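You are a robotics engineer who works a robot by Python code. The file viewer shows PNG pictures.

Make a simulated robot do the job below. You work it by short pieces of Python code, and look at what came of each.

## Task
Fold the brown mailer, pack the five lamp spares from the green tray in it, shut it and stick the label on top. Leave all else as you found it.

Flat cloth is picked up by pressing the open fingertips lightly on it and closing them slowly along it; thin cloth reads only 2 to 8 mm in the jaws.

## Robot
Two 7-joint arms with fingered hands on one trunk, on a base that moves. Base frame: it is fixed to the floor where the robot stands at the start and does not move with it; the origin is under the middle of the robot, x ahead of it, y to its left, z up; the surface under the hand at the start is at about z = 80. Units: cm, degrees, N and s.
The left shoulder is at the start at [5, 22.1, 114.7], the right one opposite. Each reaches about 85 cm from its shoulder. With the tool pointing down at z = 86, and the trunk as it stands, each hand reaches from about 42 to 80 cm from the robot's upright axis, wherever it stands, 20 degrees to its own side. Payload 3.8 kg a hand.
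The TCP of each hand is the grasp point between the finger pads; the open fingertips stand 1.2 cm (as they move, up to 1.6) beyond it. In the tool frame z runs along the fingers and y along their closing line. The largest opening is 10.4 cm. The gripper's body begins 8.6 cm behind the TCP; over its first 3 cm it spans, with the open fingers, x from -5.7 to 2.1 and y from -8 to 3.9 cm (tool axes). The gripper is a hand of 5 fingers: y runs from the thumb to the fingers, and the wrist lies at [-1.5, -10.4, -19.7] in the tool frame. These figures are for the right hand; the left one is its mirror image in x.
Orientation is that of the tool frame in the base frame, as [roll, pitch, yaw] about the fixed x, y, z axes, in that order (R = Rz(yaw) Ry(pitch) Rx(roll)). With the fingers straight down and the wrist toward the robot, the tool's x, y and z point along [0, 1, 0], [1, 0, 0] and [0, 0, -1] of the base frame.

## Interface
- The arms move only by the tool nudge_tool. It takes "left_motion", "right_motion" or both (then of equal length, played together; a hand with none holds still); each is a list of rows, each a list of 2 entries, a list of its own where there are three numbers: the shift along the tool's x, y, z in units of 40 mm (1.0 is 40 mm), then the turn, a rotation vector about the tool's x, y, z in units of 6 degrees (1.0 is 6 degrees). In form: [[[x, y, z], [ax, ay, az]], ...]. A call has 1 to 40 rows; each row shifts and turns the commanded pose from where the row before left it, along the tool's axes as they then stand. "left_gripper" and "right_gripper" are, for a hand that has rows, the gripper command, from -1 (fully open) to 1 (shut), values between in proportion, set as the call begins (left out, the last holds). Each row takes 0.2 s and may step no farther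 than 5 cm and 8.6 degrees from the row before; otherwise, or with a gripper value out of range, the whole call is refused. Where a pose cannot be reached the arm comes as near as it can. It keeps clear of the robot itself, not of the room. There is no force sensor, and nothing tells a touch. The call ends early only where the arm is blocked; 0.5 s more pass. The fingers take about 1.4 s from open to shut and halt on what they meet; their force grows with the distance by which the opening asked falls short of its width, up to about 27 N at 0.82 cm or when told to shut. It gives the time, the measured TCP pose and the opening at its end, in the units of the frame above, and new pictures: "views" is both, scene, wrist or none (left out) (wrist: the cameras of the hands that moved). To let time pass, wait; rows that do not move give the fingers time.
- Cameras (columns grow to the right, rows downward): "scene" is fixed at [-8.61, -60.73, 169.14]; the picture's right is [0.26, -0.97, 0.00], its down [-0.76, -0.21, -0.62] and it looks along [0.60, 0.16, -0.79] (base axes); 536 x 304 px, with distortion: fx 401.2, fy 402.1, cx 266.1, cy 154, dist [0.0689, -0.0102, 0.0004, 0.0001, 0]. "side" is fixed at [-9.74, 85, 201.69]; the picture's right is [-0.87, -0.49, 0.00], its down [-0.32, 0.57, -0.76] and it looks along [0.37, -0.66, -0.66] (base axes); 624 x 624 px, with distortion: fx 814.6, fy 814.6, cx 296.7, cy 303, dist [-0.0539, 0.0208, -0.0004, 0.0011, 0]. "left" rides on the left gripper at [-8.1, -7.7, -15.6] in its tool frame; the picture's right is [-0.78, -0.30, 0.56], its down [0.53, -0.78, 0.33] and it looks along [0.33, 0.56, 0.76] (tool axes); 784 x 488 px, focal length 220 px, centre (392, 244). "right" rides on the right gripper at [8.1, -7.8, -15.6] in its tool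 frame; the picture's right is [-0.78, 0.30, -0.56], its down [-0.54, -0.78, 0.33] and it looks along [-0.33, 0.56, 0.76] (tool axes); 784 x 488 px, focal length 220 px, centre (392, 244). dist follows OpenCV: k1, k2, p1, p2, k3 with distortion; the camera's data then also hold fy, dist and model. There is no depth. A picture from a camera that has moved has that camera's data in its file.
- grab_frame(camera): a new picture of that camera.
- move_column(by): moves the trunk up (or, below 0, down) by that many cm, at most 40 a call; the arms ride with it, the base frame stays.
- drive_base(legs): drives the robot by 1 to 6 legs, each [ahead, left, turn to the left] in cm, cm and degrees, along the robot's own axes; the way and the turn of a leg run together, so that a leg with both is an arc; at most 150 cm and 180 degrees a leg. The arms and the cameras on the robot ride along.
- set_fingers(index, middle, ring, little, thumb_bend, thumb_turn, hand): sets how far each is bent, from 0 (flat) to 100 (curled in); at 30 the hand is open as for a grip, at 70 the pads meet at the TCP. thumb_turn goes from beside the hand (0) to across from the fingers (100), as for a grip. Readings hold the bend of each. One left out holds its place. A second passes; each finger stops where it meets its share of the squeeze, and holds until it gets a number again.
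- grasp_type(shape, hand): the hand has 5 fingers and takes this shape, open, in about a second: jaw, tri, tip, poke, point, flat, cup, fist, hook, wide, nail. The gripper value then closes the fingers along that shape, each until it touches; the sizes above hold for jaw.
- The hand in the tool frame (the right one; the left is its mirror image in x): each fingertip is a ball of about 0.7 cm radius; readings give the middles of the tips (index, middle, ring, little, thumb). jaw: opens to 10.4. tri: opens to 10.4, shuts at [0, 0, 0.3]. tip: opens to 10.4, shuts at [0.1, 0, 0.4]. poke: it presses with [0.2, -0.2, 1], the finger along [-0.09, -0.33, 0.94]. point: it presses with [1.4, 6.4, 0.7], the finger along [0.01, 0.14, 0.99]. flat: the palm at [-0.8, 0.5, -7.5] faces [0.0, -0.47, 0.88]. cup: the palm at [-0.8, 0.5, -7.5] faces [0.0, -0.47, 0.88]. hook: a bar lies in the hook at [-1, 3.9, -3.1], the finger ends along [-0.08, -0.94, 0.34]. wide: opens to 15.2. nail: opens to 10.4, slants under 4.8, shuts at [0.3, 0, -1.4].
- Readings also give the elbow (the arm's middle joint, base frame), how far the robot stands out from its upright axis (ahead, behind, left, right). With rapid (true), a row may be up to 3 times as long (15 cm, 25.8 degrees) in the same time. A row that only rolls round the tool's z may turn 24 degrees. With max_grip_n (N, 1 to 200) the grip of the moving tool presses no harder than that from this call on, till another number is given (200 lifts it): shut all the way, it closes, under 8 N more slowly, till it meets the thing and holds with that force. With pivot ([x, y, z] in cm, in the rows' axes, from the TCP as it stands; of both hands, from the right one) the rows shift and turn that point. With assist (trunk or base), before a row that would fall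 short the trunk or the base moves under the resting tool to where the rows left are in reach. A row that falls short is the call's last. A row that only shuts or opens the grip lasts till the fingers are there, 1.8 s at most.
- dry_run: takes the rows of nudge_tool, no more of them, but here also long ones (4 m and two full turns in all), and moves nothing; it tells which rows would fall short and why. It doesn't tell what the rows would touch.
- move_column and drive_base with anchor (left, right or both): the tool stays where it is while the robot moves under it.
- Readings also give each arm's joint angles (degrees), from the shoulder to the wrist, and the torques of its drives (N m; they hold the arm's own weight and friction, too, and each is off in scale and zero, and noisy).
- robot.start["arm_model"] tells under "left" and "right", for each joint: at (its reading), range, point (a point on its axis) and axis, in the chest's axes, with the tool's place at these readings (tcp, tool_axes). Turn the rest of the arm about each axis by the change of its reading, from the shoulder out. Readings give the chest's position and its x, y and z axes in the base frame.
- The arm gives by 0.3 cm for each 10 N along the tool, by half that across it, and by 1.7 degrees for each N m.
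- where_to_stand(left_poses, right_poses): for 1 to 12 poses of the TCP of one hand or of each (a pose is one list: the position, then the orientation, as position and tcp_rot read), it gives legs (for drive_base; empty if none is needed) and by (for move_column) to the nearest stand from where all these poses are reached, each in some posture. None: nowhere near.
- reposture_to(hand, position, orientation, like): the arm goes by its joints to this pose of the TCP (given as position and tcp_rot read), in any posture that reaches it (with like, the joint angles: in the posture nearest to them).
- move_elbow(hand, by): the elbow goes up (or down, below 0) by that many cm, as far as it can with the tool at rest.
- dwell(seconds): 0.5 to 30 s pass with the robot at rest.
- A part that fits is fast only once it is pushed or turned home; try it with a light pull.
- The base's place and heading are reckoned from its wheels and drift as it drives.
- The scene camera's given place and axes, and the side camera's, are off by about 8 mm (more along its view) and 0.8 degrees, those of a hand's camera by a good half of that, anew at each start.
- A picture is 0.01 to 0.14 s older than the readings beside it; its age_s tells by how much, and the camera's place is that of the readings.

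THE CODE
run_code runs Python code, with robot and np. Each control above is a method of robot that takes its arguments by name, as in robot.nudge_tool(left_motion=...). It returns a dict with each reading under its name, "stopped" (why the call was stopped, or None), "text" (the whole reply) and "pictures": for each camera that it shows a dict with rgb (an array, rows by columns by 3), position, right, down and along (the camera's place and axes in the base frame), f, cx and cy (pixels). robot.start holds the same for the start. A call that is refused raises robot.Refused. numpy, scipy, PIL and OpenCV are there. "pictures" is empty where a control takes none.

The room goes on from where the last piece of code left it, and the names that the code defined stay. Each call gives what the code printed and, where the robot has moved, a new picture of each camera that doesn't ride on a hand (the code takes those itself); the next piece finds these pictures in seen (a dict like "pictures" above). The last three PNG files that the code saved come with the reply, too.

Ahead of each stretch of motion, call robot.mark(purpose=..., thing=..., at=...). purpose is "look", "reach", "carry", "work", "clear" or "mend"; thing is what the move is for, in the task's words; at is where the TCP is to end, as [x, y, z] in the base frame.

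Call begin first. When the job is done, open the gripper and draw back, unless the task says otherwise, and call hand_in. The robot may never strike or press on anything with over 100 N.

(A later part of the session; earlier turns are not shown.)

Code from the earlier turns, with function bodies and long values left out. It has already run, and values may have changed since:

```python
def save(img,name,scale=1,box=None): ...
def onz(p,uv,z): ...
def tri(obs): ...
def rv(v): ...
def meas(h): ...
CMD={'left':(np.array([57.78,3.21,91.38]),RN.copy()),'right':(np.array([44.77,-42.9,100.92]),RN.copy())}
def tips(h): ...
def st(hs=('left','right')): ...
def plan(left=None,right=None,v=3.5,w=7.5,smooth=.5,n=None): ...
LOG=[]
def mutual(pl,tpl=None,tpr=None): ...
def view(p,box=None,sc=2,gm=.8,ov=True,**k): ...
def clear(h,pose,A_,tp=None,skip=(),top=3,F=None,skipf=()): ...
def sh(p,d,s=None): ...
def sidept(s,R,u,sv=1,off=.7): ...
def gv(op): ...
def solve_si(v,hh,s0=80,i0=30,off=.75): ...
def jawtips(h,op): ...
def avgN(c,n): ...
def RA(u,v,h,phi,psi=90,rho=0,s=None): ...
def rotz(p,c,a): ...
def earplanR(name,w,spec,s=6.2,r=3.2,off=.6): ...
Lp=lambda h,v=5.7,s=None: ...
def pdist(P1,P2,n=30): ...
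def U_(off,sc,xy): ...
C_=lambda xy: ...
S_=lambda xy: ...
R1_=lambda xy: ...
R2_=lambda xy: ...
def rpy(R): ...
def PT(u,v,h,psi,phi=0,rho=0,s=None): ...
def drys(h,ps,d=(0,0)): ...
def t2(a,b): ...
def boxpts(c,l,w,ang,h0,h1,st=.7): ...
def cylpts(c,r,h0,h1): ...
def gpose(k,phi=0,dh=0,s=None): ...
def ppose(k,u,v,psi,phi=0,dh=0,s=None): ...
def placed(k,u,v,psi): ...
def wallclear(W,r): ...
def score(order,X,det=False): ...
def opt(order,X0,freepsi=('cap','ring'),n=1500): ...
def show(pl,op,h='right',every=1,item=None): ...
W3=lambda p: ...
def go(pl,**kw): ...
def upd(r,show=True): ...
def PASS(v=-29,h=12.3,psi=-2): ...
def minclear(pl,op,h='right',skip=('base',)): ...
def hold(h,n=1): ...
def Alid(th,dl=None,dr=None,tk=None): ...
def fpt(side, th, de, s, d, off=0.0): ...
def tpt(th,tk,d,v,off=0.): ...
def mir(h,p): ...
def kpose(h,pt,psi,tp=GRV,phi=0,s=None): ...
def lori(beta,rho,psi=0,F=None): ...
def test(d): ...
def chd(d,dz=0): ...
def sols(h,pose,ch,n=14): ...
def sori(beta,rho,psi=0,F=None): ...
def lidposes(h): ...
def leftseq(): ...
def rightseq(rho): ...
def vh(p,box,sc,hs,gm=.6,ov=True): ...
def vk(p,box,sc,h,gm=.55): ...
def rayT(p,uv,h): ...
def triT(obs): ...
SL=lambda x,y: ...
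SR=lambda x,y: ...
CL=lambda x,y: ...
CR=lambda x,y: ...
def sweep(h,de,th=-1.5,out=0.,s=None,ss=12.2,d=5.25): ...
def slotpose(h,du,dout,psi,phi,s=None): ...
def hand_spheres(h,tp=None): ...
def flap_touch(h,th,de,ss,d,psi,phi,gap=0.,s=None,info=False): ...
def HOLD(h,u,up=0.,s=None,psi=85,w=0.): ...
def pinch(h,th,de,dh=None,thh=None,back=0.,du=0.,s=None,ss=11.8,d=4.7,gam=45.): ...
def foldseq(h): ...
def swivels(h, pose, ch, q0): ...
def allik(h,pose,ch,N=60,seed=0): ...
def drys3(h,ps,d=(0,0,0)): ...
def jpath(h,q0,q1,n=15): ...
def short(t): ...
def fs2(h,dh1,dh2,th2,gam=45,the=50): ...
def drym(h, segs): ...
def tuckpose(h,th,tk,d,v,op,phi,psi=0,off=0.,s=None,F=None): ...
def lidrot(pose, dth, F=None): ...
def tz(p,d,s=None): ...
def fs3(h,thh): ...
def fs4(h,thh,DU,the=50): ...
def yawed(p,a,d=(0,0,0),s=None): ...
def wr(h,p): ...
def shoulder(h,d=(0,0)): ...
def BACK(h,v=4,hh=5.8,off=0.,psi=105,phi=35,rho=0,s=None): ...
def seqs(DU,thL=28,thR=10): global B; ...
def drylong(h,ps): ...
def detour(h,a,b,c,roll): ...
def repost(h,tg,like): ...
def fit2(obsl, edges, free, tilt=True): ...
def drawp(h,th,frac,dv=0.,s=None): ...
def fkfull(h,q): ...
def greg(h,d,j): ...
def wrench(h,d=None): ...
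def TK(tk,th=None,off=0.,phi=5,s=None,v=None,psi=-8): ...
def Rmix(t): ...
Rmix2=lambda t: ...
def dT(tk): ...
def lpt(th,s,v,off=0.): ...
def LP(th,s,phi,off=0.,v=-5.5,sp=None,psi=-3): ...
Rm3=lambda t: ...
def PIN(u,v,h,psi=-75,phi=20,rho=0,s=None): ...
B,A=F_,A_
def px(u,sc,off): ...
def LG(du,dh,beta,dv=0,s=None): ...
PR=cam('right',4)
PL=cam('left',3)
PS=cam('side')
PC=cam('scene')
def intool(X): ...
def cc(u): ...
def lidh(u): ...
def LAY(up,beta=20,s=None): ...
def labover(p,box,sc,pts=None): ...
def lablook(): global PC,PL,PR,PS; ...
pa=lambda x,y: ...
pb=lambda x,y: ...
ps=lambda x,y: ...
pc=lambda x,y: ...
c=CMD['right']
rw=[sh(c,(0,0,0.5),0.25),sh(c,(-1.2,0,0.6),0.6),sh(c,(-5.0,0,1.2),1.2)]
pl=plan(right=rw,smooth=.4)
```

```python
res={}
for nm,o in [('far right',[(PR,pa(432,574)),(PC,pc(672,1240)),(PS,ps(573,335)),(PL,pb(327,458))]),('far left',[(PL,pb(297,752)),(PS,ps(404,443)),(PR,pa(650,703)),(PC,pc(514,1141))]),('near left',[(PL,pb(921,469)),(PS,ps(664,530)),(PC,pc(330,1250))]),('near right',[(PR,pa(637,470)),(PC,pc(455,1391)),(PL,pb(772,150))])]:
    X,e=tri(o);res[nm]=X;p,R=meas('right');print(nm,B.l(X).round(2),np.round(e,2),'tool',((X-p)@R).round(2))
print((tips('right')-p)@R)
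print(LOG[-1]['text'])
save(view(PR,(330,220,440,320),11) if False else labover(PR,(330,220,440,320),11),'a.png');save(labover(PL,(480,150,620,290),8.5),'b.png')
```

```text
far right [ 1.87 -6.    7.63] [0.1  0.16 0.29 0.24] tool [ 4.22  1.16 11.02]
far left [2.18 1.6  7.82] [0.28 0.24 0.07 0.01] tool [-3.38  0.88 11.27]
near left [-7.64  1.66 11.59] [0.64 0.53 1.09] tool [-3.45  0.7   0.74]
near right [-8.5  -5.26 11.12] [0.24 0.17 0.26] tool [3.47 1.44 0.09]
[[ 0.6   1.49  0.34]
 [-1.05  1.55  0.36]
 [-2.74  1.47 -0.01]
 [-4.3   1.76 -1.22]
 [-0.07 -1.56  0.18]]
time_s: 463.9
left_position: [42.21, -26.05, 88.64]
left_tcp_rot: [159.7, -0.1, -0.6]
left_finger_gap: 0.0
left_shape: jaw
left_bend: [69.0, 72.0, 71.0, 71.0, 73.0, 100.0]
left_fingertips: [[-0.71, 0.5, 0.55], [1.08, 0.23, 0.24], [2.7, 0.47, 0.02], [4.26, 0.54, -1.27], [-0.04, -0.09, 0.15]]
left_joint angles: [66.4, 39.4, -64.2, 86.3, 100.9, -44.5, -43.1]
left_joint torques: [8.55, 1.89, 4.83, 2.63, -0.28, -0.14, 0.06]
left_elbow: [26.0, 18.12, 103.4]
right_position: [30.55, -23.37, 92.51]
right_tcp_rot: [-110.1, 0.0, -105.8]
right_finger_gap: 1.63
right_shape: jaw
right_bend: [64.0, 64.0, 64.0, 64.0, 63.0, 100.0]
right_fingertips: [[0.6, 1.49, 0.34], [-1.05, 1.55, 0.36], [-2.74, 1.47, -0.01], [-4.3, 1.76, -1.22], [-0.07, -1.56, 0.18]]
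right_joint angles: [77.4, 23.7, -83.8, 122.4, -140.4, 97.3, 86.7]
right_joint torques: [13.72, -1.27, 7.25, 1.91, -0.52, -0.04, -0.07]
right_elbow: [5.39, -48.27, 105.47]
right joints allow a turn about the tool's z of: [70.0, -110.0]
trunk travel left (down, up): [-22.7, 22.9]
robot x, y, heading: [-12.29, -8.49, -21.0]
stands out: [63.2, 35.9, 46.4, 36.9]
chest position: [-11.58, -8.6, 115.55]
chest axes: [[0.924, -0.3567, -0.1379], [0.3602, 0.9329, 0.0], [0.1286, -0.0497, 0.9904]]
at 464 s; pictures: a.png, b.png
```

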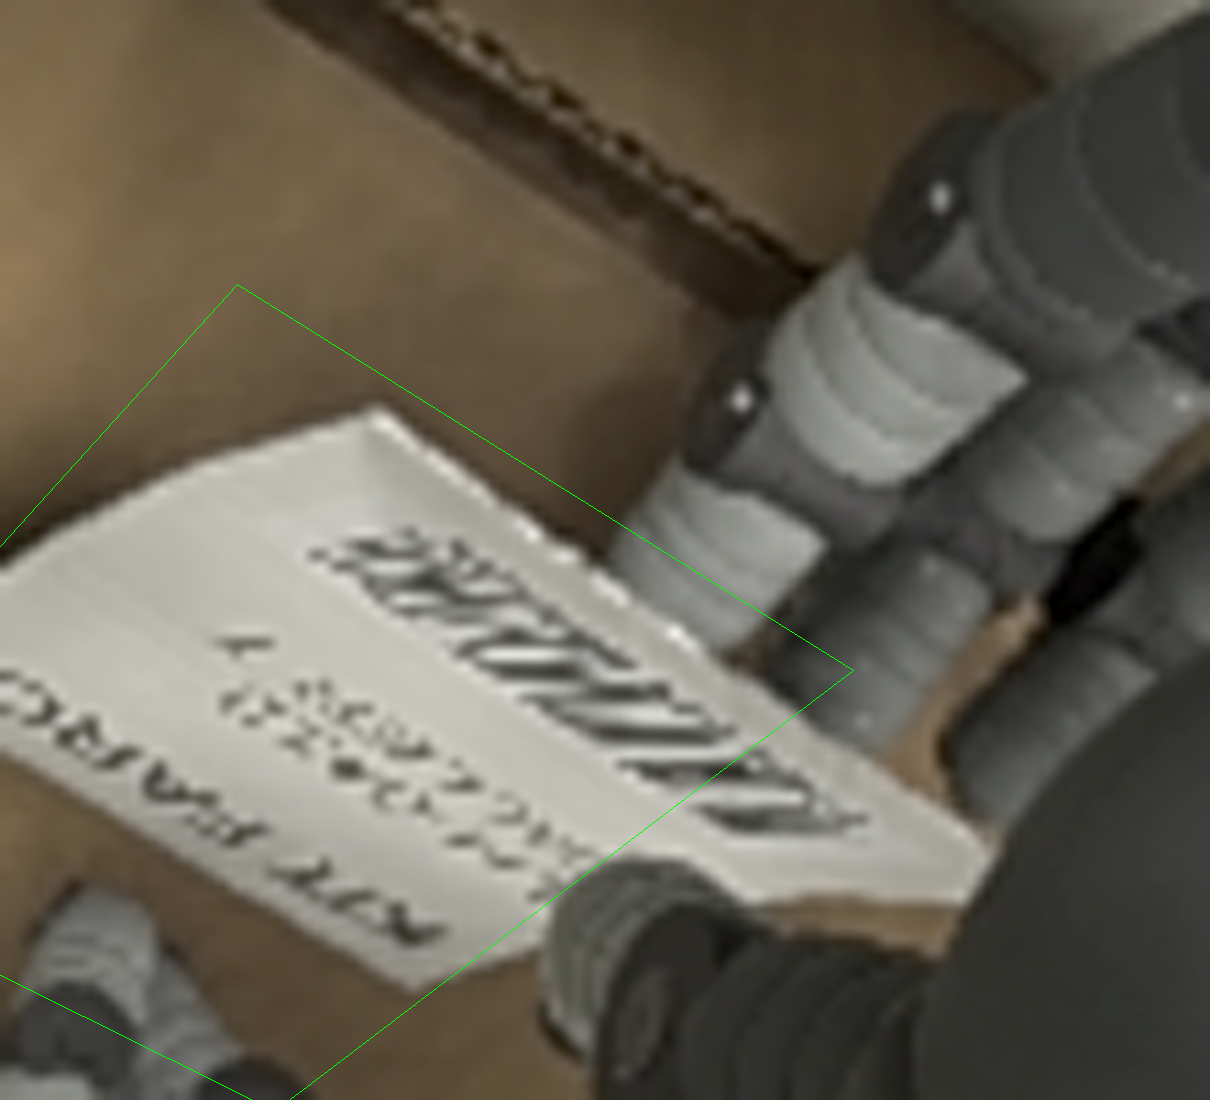

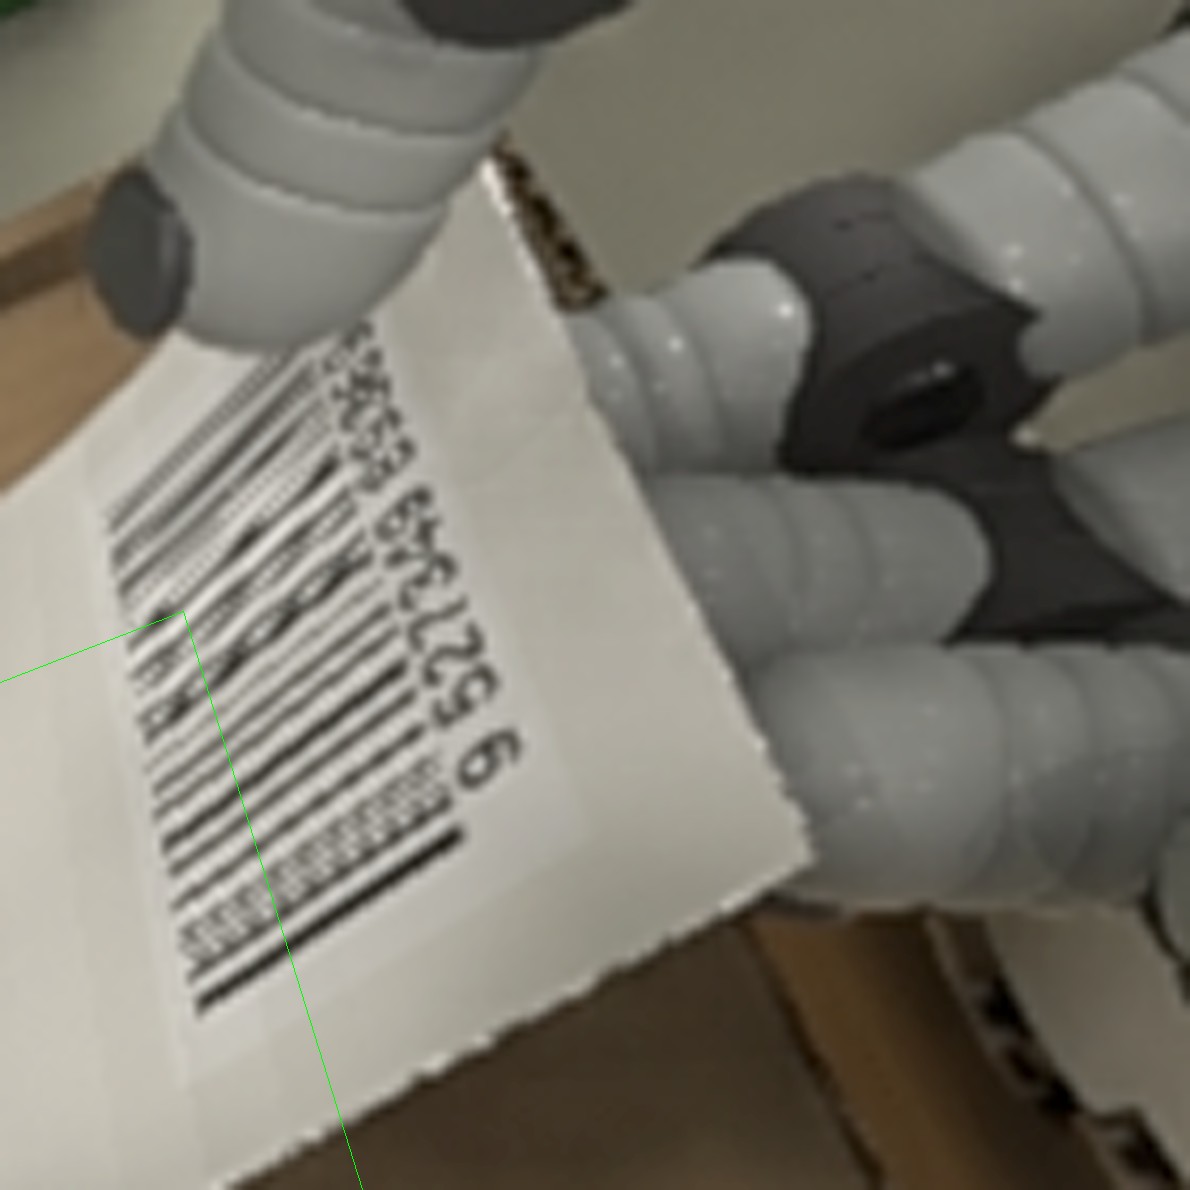

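```python
print([l['time_s'] for l in LOG[-4:]])
pl=plan(left=[PIN(3.6,-1.9,10.8,s=1.2)],right=[sh(CMD['right'],(0.2,0,0),0.2),sh(CMD['right'],(2.2,0.1,-0.1),0.6)],smooth=.4)
print(len(pl['left']),mutual(pl,'shut',jawtips('right',1.6)))
robot.mark(purpose='mend',thing='label',at=list(pl['right'][-1][0]))
r=go(pl);st();lablook()
```

```text
[456.1, 458.0, 459.9, 463.9]
6 (7.2, 5, 'thumb', 'thumb')
left tcp [ 3.95 -1.09 10.83] err [-0.09  0.11 -0.19] rot err [0.04 0.22 0.18] gap 0.0 bend [69.0, 72.0, 71.0, 71.0, 73.0, 100.0]
   tips [[3.43, -1.91, 10.49], [5.05, -0.91, 10.56], [6.67, -0.82, 10.96], [8.08, -0.05, 12.19], [3.9, -1.07, 10.66]]
   q [68.5, 39.7, -63.5, 87.2, 100.5, -46.7, -40.4] elbow [26.32, 18.25, 104.36]
right tcp [-6.05 -1.61 12.35] err [ 0.07  0.01 -0.07] rot err [-0.    0.1   0.08] gap 1.63 bend [64.0, 64.0, 64.0, 64.0, 63.0, 100.0]
   tips [[-6.18, -2.16, 10.92], [-6.25, -0.56, 10.77], [-6.57, 1.13, 10.97], [-7.81, 2.69, 11.12], [-5.35, -1.54, 13.75]]
   q [77.9, 23.0, -83.2, 118.3, -139.9, 95.1, 84.1] elbow [5.63, -48.41, 105.77]
at 466 s; pictures: scene, side, a.png, b.png, c.png
```

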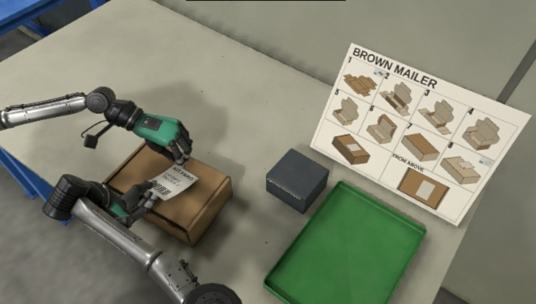

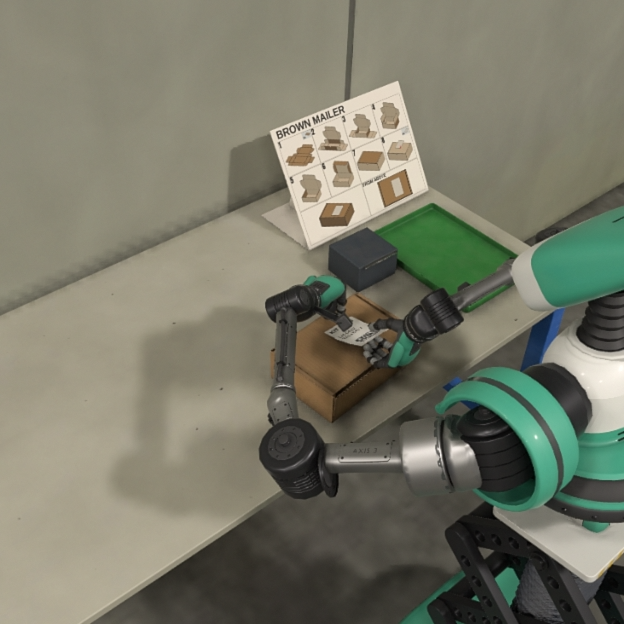

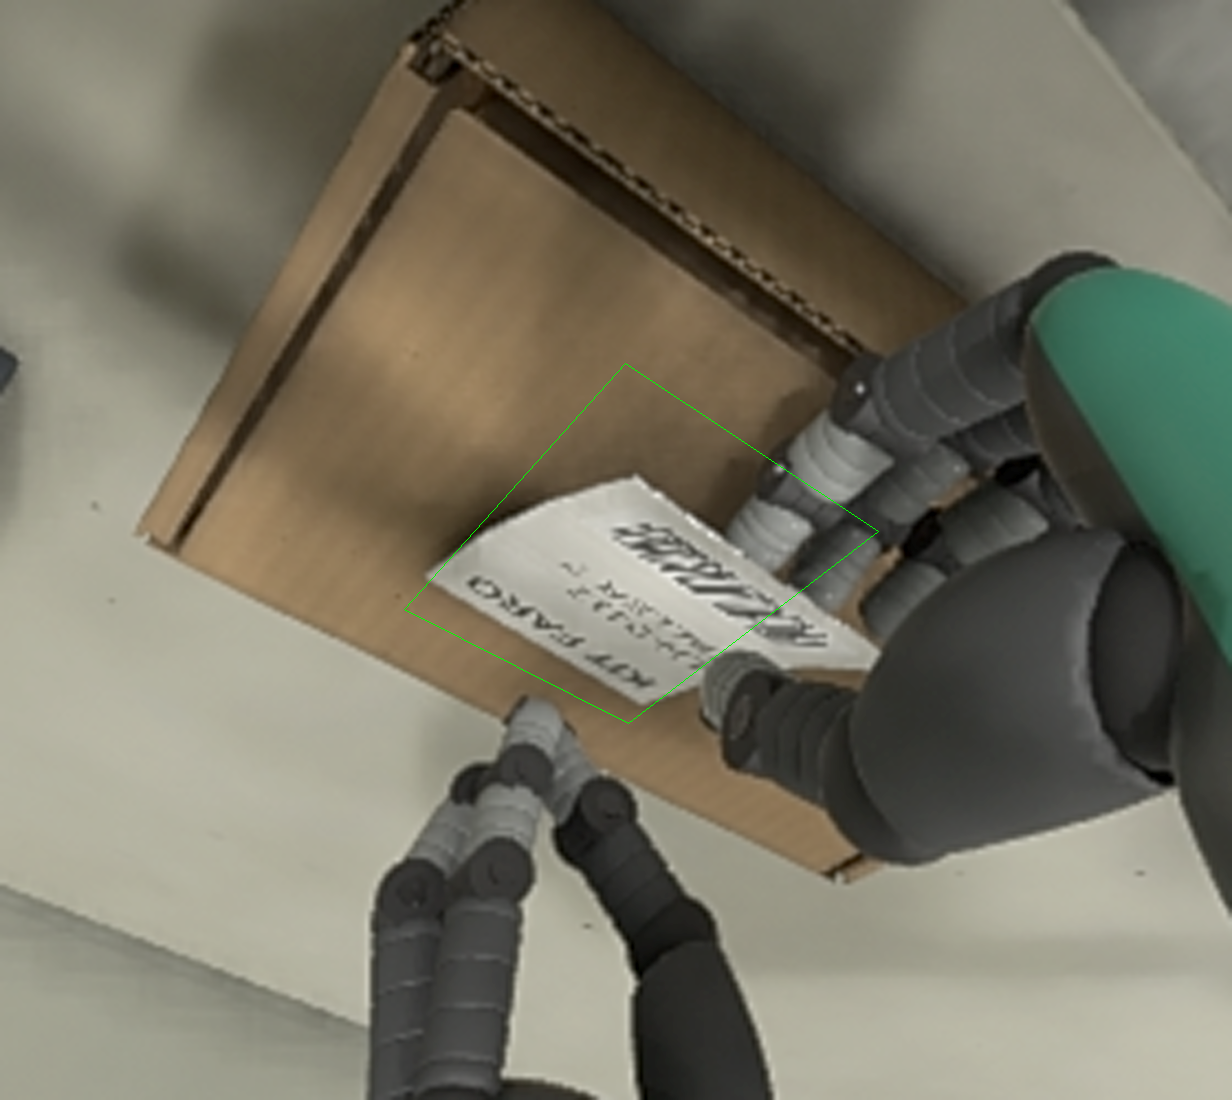

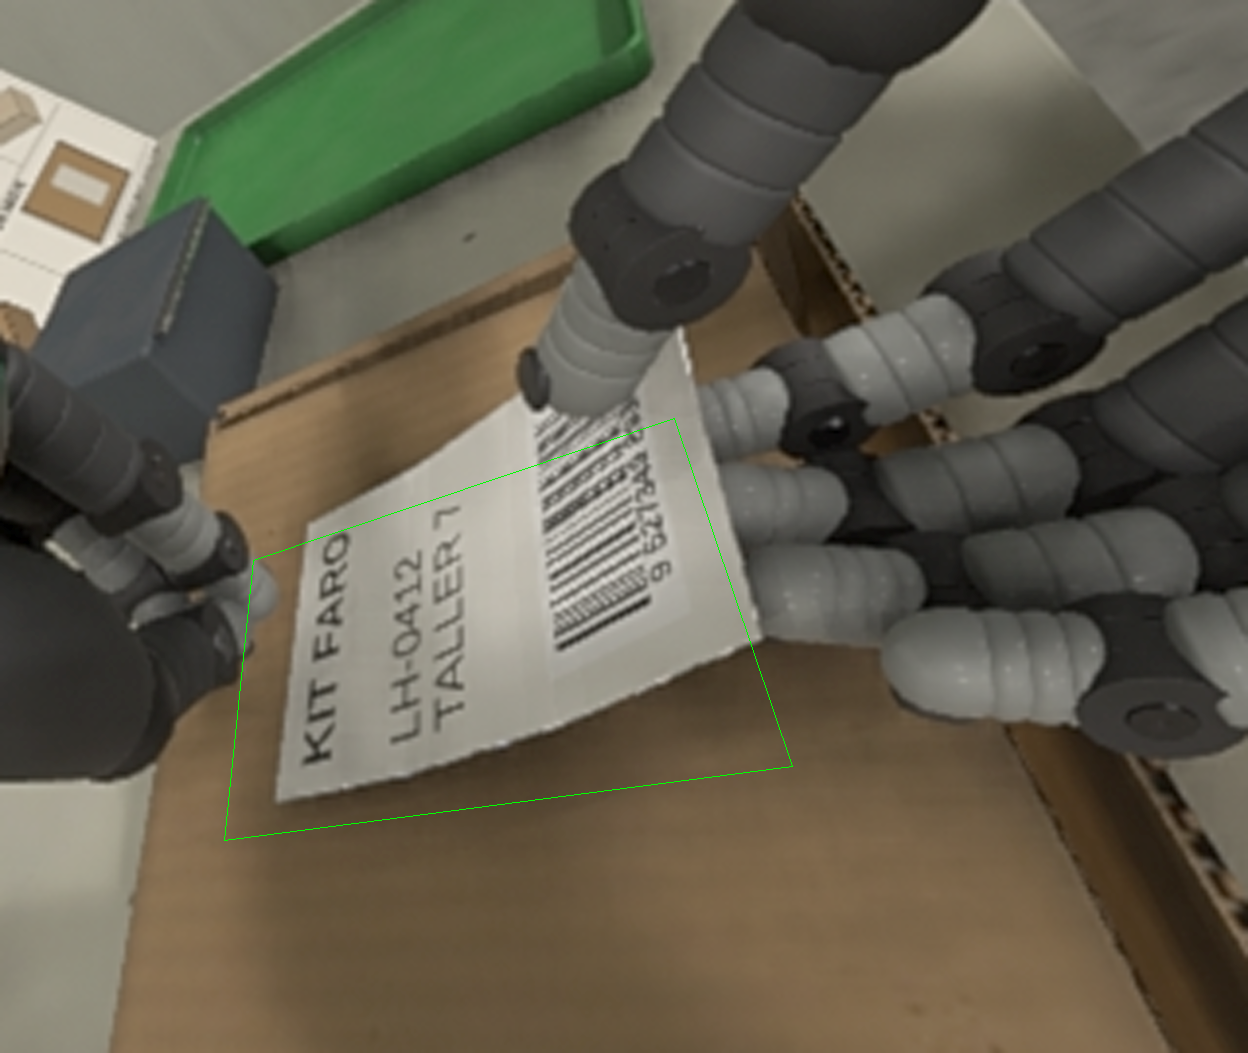

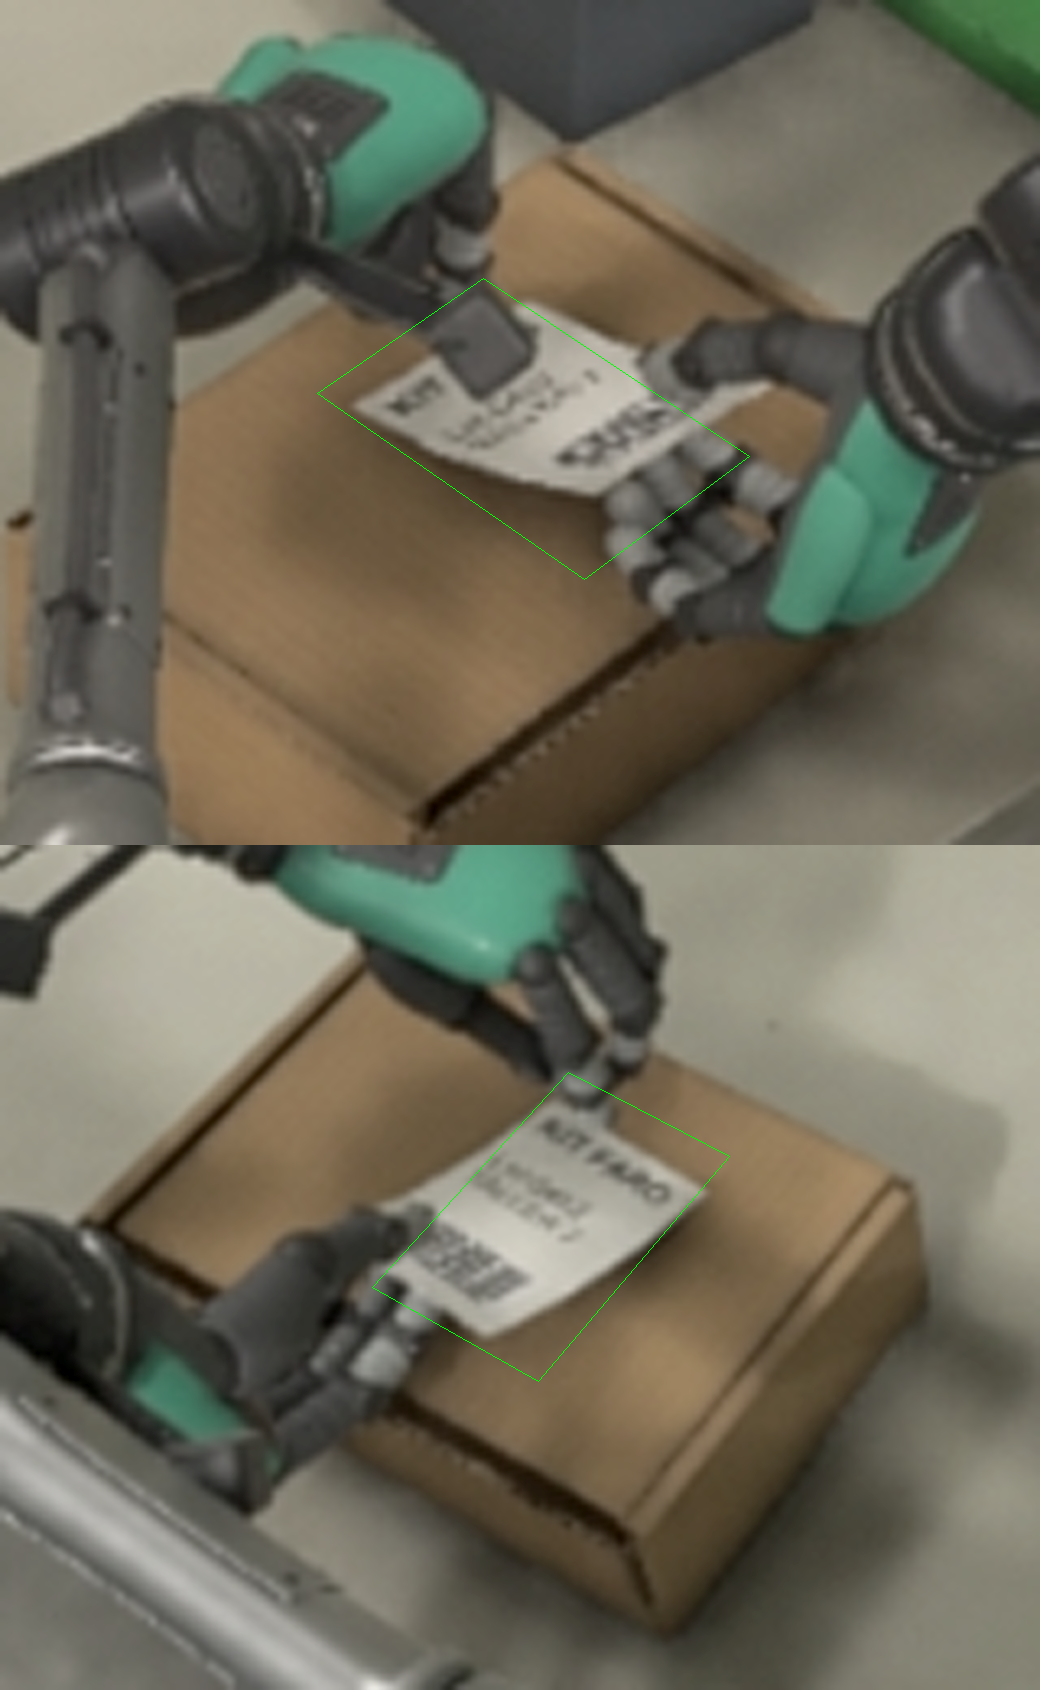

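```python
for nm,o in [('far right',[(PR,pa(425,575)),(PC,pc(708,1196)),(PL,pb(307,523))]),('far left',[(PL,pb(277,801)),(PS,ps(352,410)),(PR,pa(643,706))]),('near left',[(PL,pb(763,638)),(PS,ps(603,497))]),('near right',[(PR,pa(637,475)),(PC,pc(487,1339)),(PL,pb(681,327))])]:
    X,e=tri(o);p,R=meas('right');print(nm,B.l(X).round(2),np.round(e,2),'tool',((X-p)@R).round(2))
# lid corners now
for nm,P,uv in [('lid front right',PR,pa(460,108)),('lid back right',PR,pa(178,553))]:
    print(nm,B.l(onz(P,uv,80+7.55)[0]).round(2))
```

```text
far right [ 3.92 -6.1   7.86] [0.15 0.12 0.05] tool [ 4.51  0.79 10.91]
far left [4.45 1.63 7.83] [0.27 0.24 0.1 ] tool [-3.22  0.63 11.42]
near left [-5.97  2.04 11.44] [0.08 0.08] tool [-3.64  0.82  0.4 ]
near right [-6.18 -4.88 10.96] [0.32 0.09 0.25] tool [3.27 1.35 0.36]
lid front right [ -8.23 -11.37   7.55]
lid back right [  8.47 -11.5    7.55]
at 466 s; pictures: none, as the robot has not moved
```

```python
def yaw_about(pose,pt,deg,d=(0,0,0),s=None):
    Rz=rv([0,0,deg]);c=B.w(pt);q=(c+Rz@(pose[0]-c)+B.R@np.array(d,float),Rz@pose[1]);return q if s is None else q+(s,)
c=CMD['right']
pl=plan(right=[yaw_about(c,(-6.1,-1.4,11),3.5,(1.65,-0.3,0),0.45)],smooth=.4)
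print(len(pl['right']),mutual(pl,'shut',jawtips('right',1.6)),clear('right',pl['right'][-1],A,'shut'))
robot.mark(purpose='mend',thing='label',at=list(pl['right'][-1][0]))
r=go(pl);st(['right']);lablook()
```

```text
6 (5.7, 5, 'index', 'thumb') [(2.0, 'front', 'middle'), (2.2, 'tuck', 'middle'), (2.3, 'lid', 'middle')]
right tcp [-4.57 -1.94 12.49] err [-0.11 -0.02  0.07] rot err [ 0.21 -0.09 -0.12] gap 1.64 bend [64.0, 64.0, 64.0, 64.0, 63.0, 100.0]
   tips [[-4.67, -2.5, 11.06], [-4.83, -0.9, 10.91], [-5.25, 0.77, 11.12], [-6.57, 2.25, 11.27], [-3.88, -1.84, 13.9]]
   q [78.3, 25.2, -82.7, 117.3, -139.2, 90.8, 79.1] elbow [5.03, -49.23, 106.03]
at 468 s; pictures: scene, side, a.png, b.png, c.png
```

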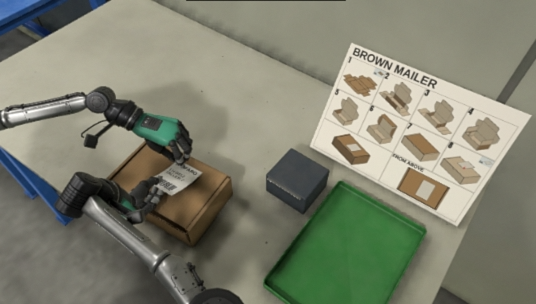

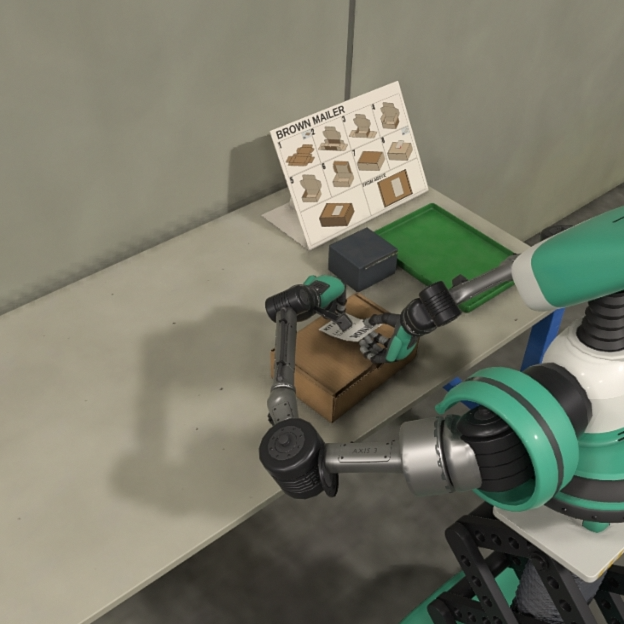

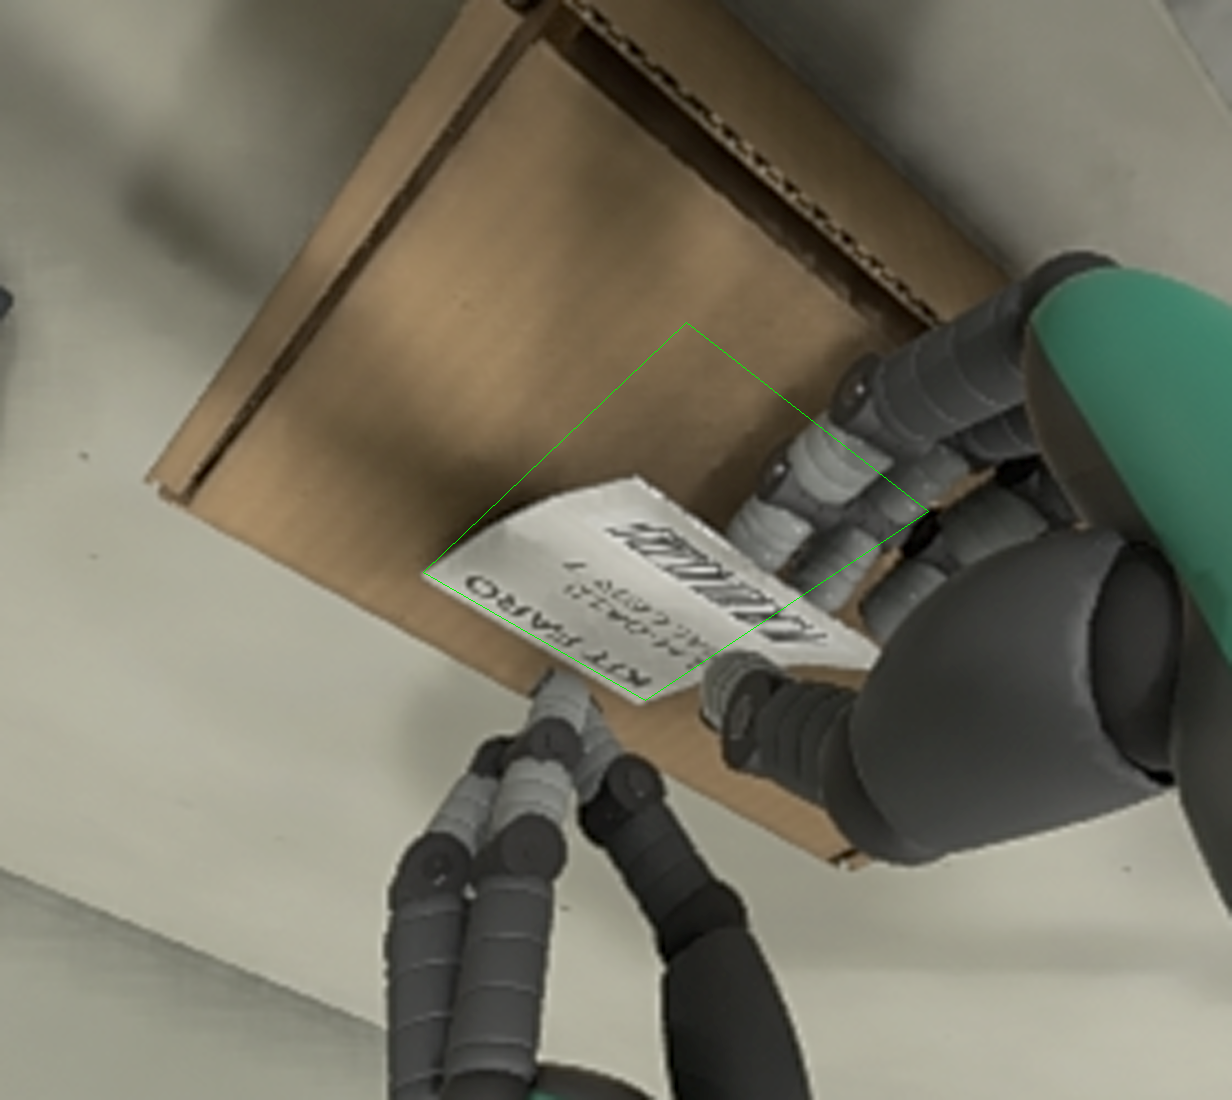

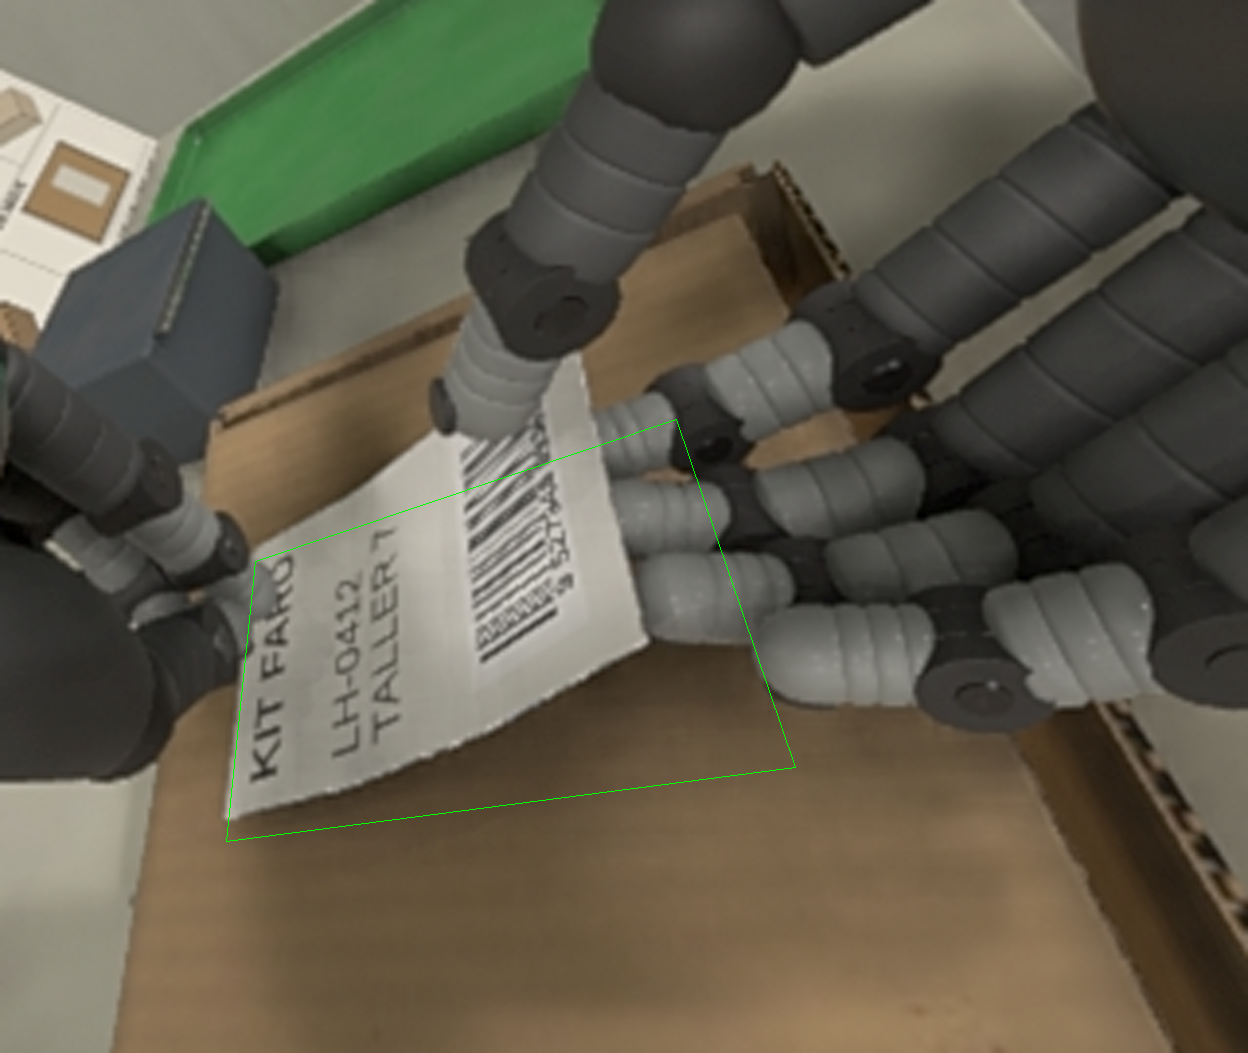

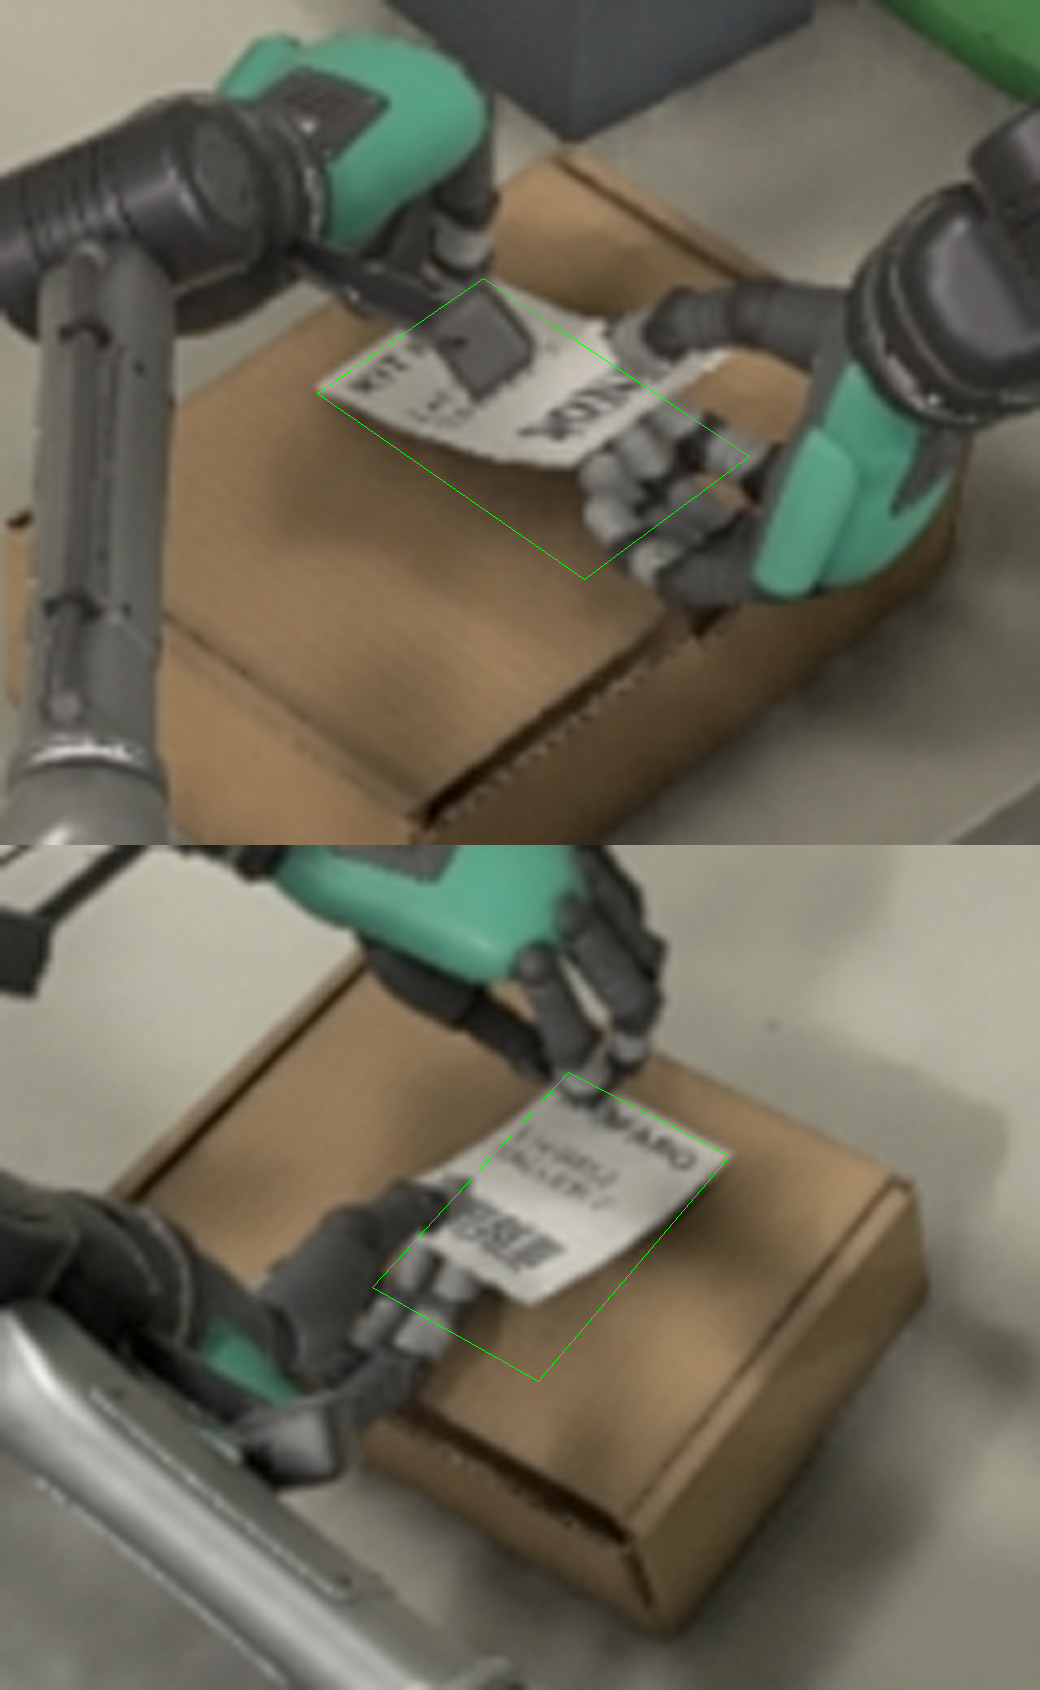

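```python
pl=plan(left=[PIN(3.2,-1.9,9.0,s=0.6),PIN(3.1,-1.9,7.75,s=0.3)],smooth=.4)
print(len(pl['left']),mutual(pl,'shut',jawtips('right',1.6)))
robot.mark(purpose='work',thing='label',at=list(pl['left'][-1][0]))
r=go(pl);st();print(wrench('left'));lablook()
```

```text
9 (4.5, 8, 'palm', 'thumb')
left tcp [ 3.5  -1.16  8.84] err [-0.03  0.04  0.87] rot err [-0.36 -0.2   0.38] gap 0.0 bend [69.0, 71.0, 71.0, 71.0, 73.0, 100.0]
   tips [[2.99, -1.99, 8.5], [4.66, -1.21, 8.61], [6.22, -0.88, 8.99], [7.62, -0.1, 10.23], [3.45, -1.14, 8.67]]
   q [66.4, 39.9, -64.6, 86.9, 101.1, -44.0, -42.8] elbow [25.99, 18.14, 103.61]
right tcp [-4.67 -1.84 12.53] err [-0.21  0.09  0.11] rot err [ 0.21 -0.09 -0.02] gap 1.58 bend [64.0, 64.0, 64.0, 64.0, 63.0, 100.0]
   tips [[-4.73, -2.38, 11.05], [-4.92, -0.79, 10.95], [-5.34, 0.87, 11.16], [-6.67, 2.35, 11.31], [-3.97, -1.73, 13.94]]
   q [78.1, 25.2, -82.9, 117.1, -139.3, 90.6, 79.1] elbow [4.91, -49.22, 105.9]
('F', array([-1.2, -1.4, -8.2]), 'M', array([ 0.52,  0.24, -0.34]), 'te', array([-3.6, -0.3, -6.1, -1.1, -0.5, -1.7, -0.2]))
at 470 s; pictures: scene, side, a.png, b.png, c.png
```

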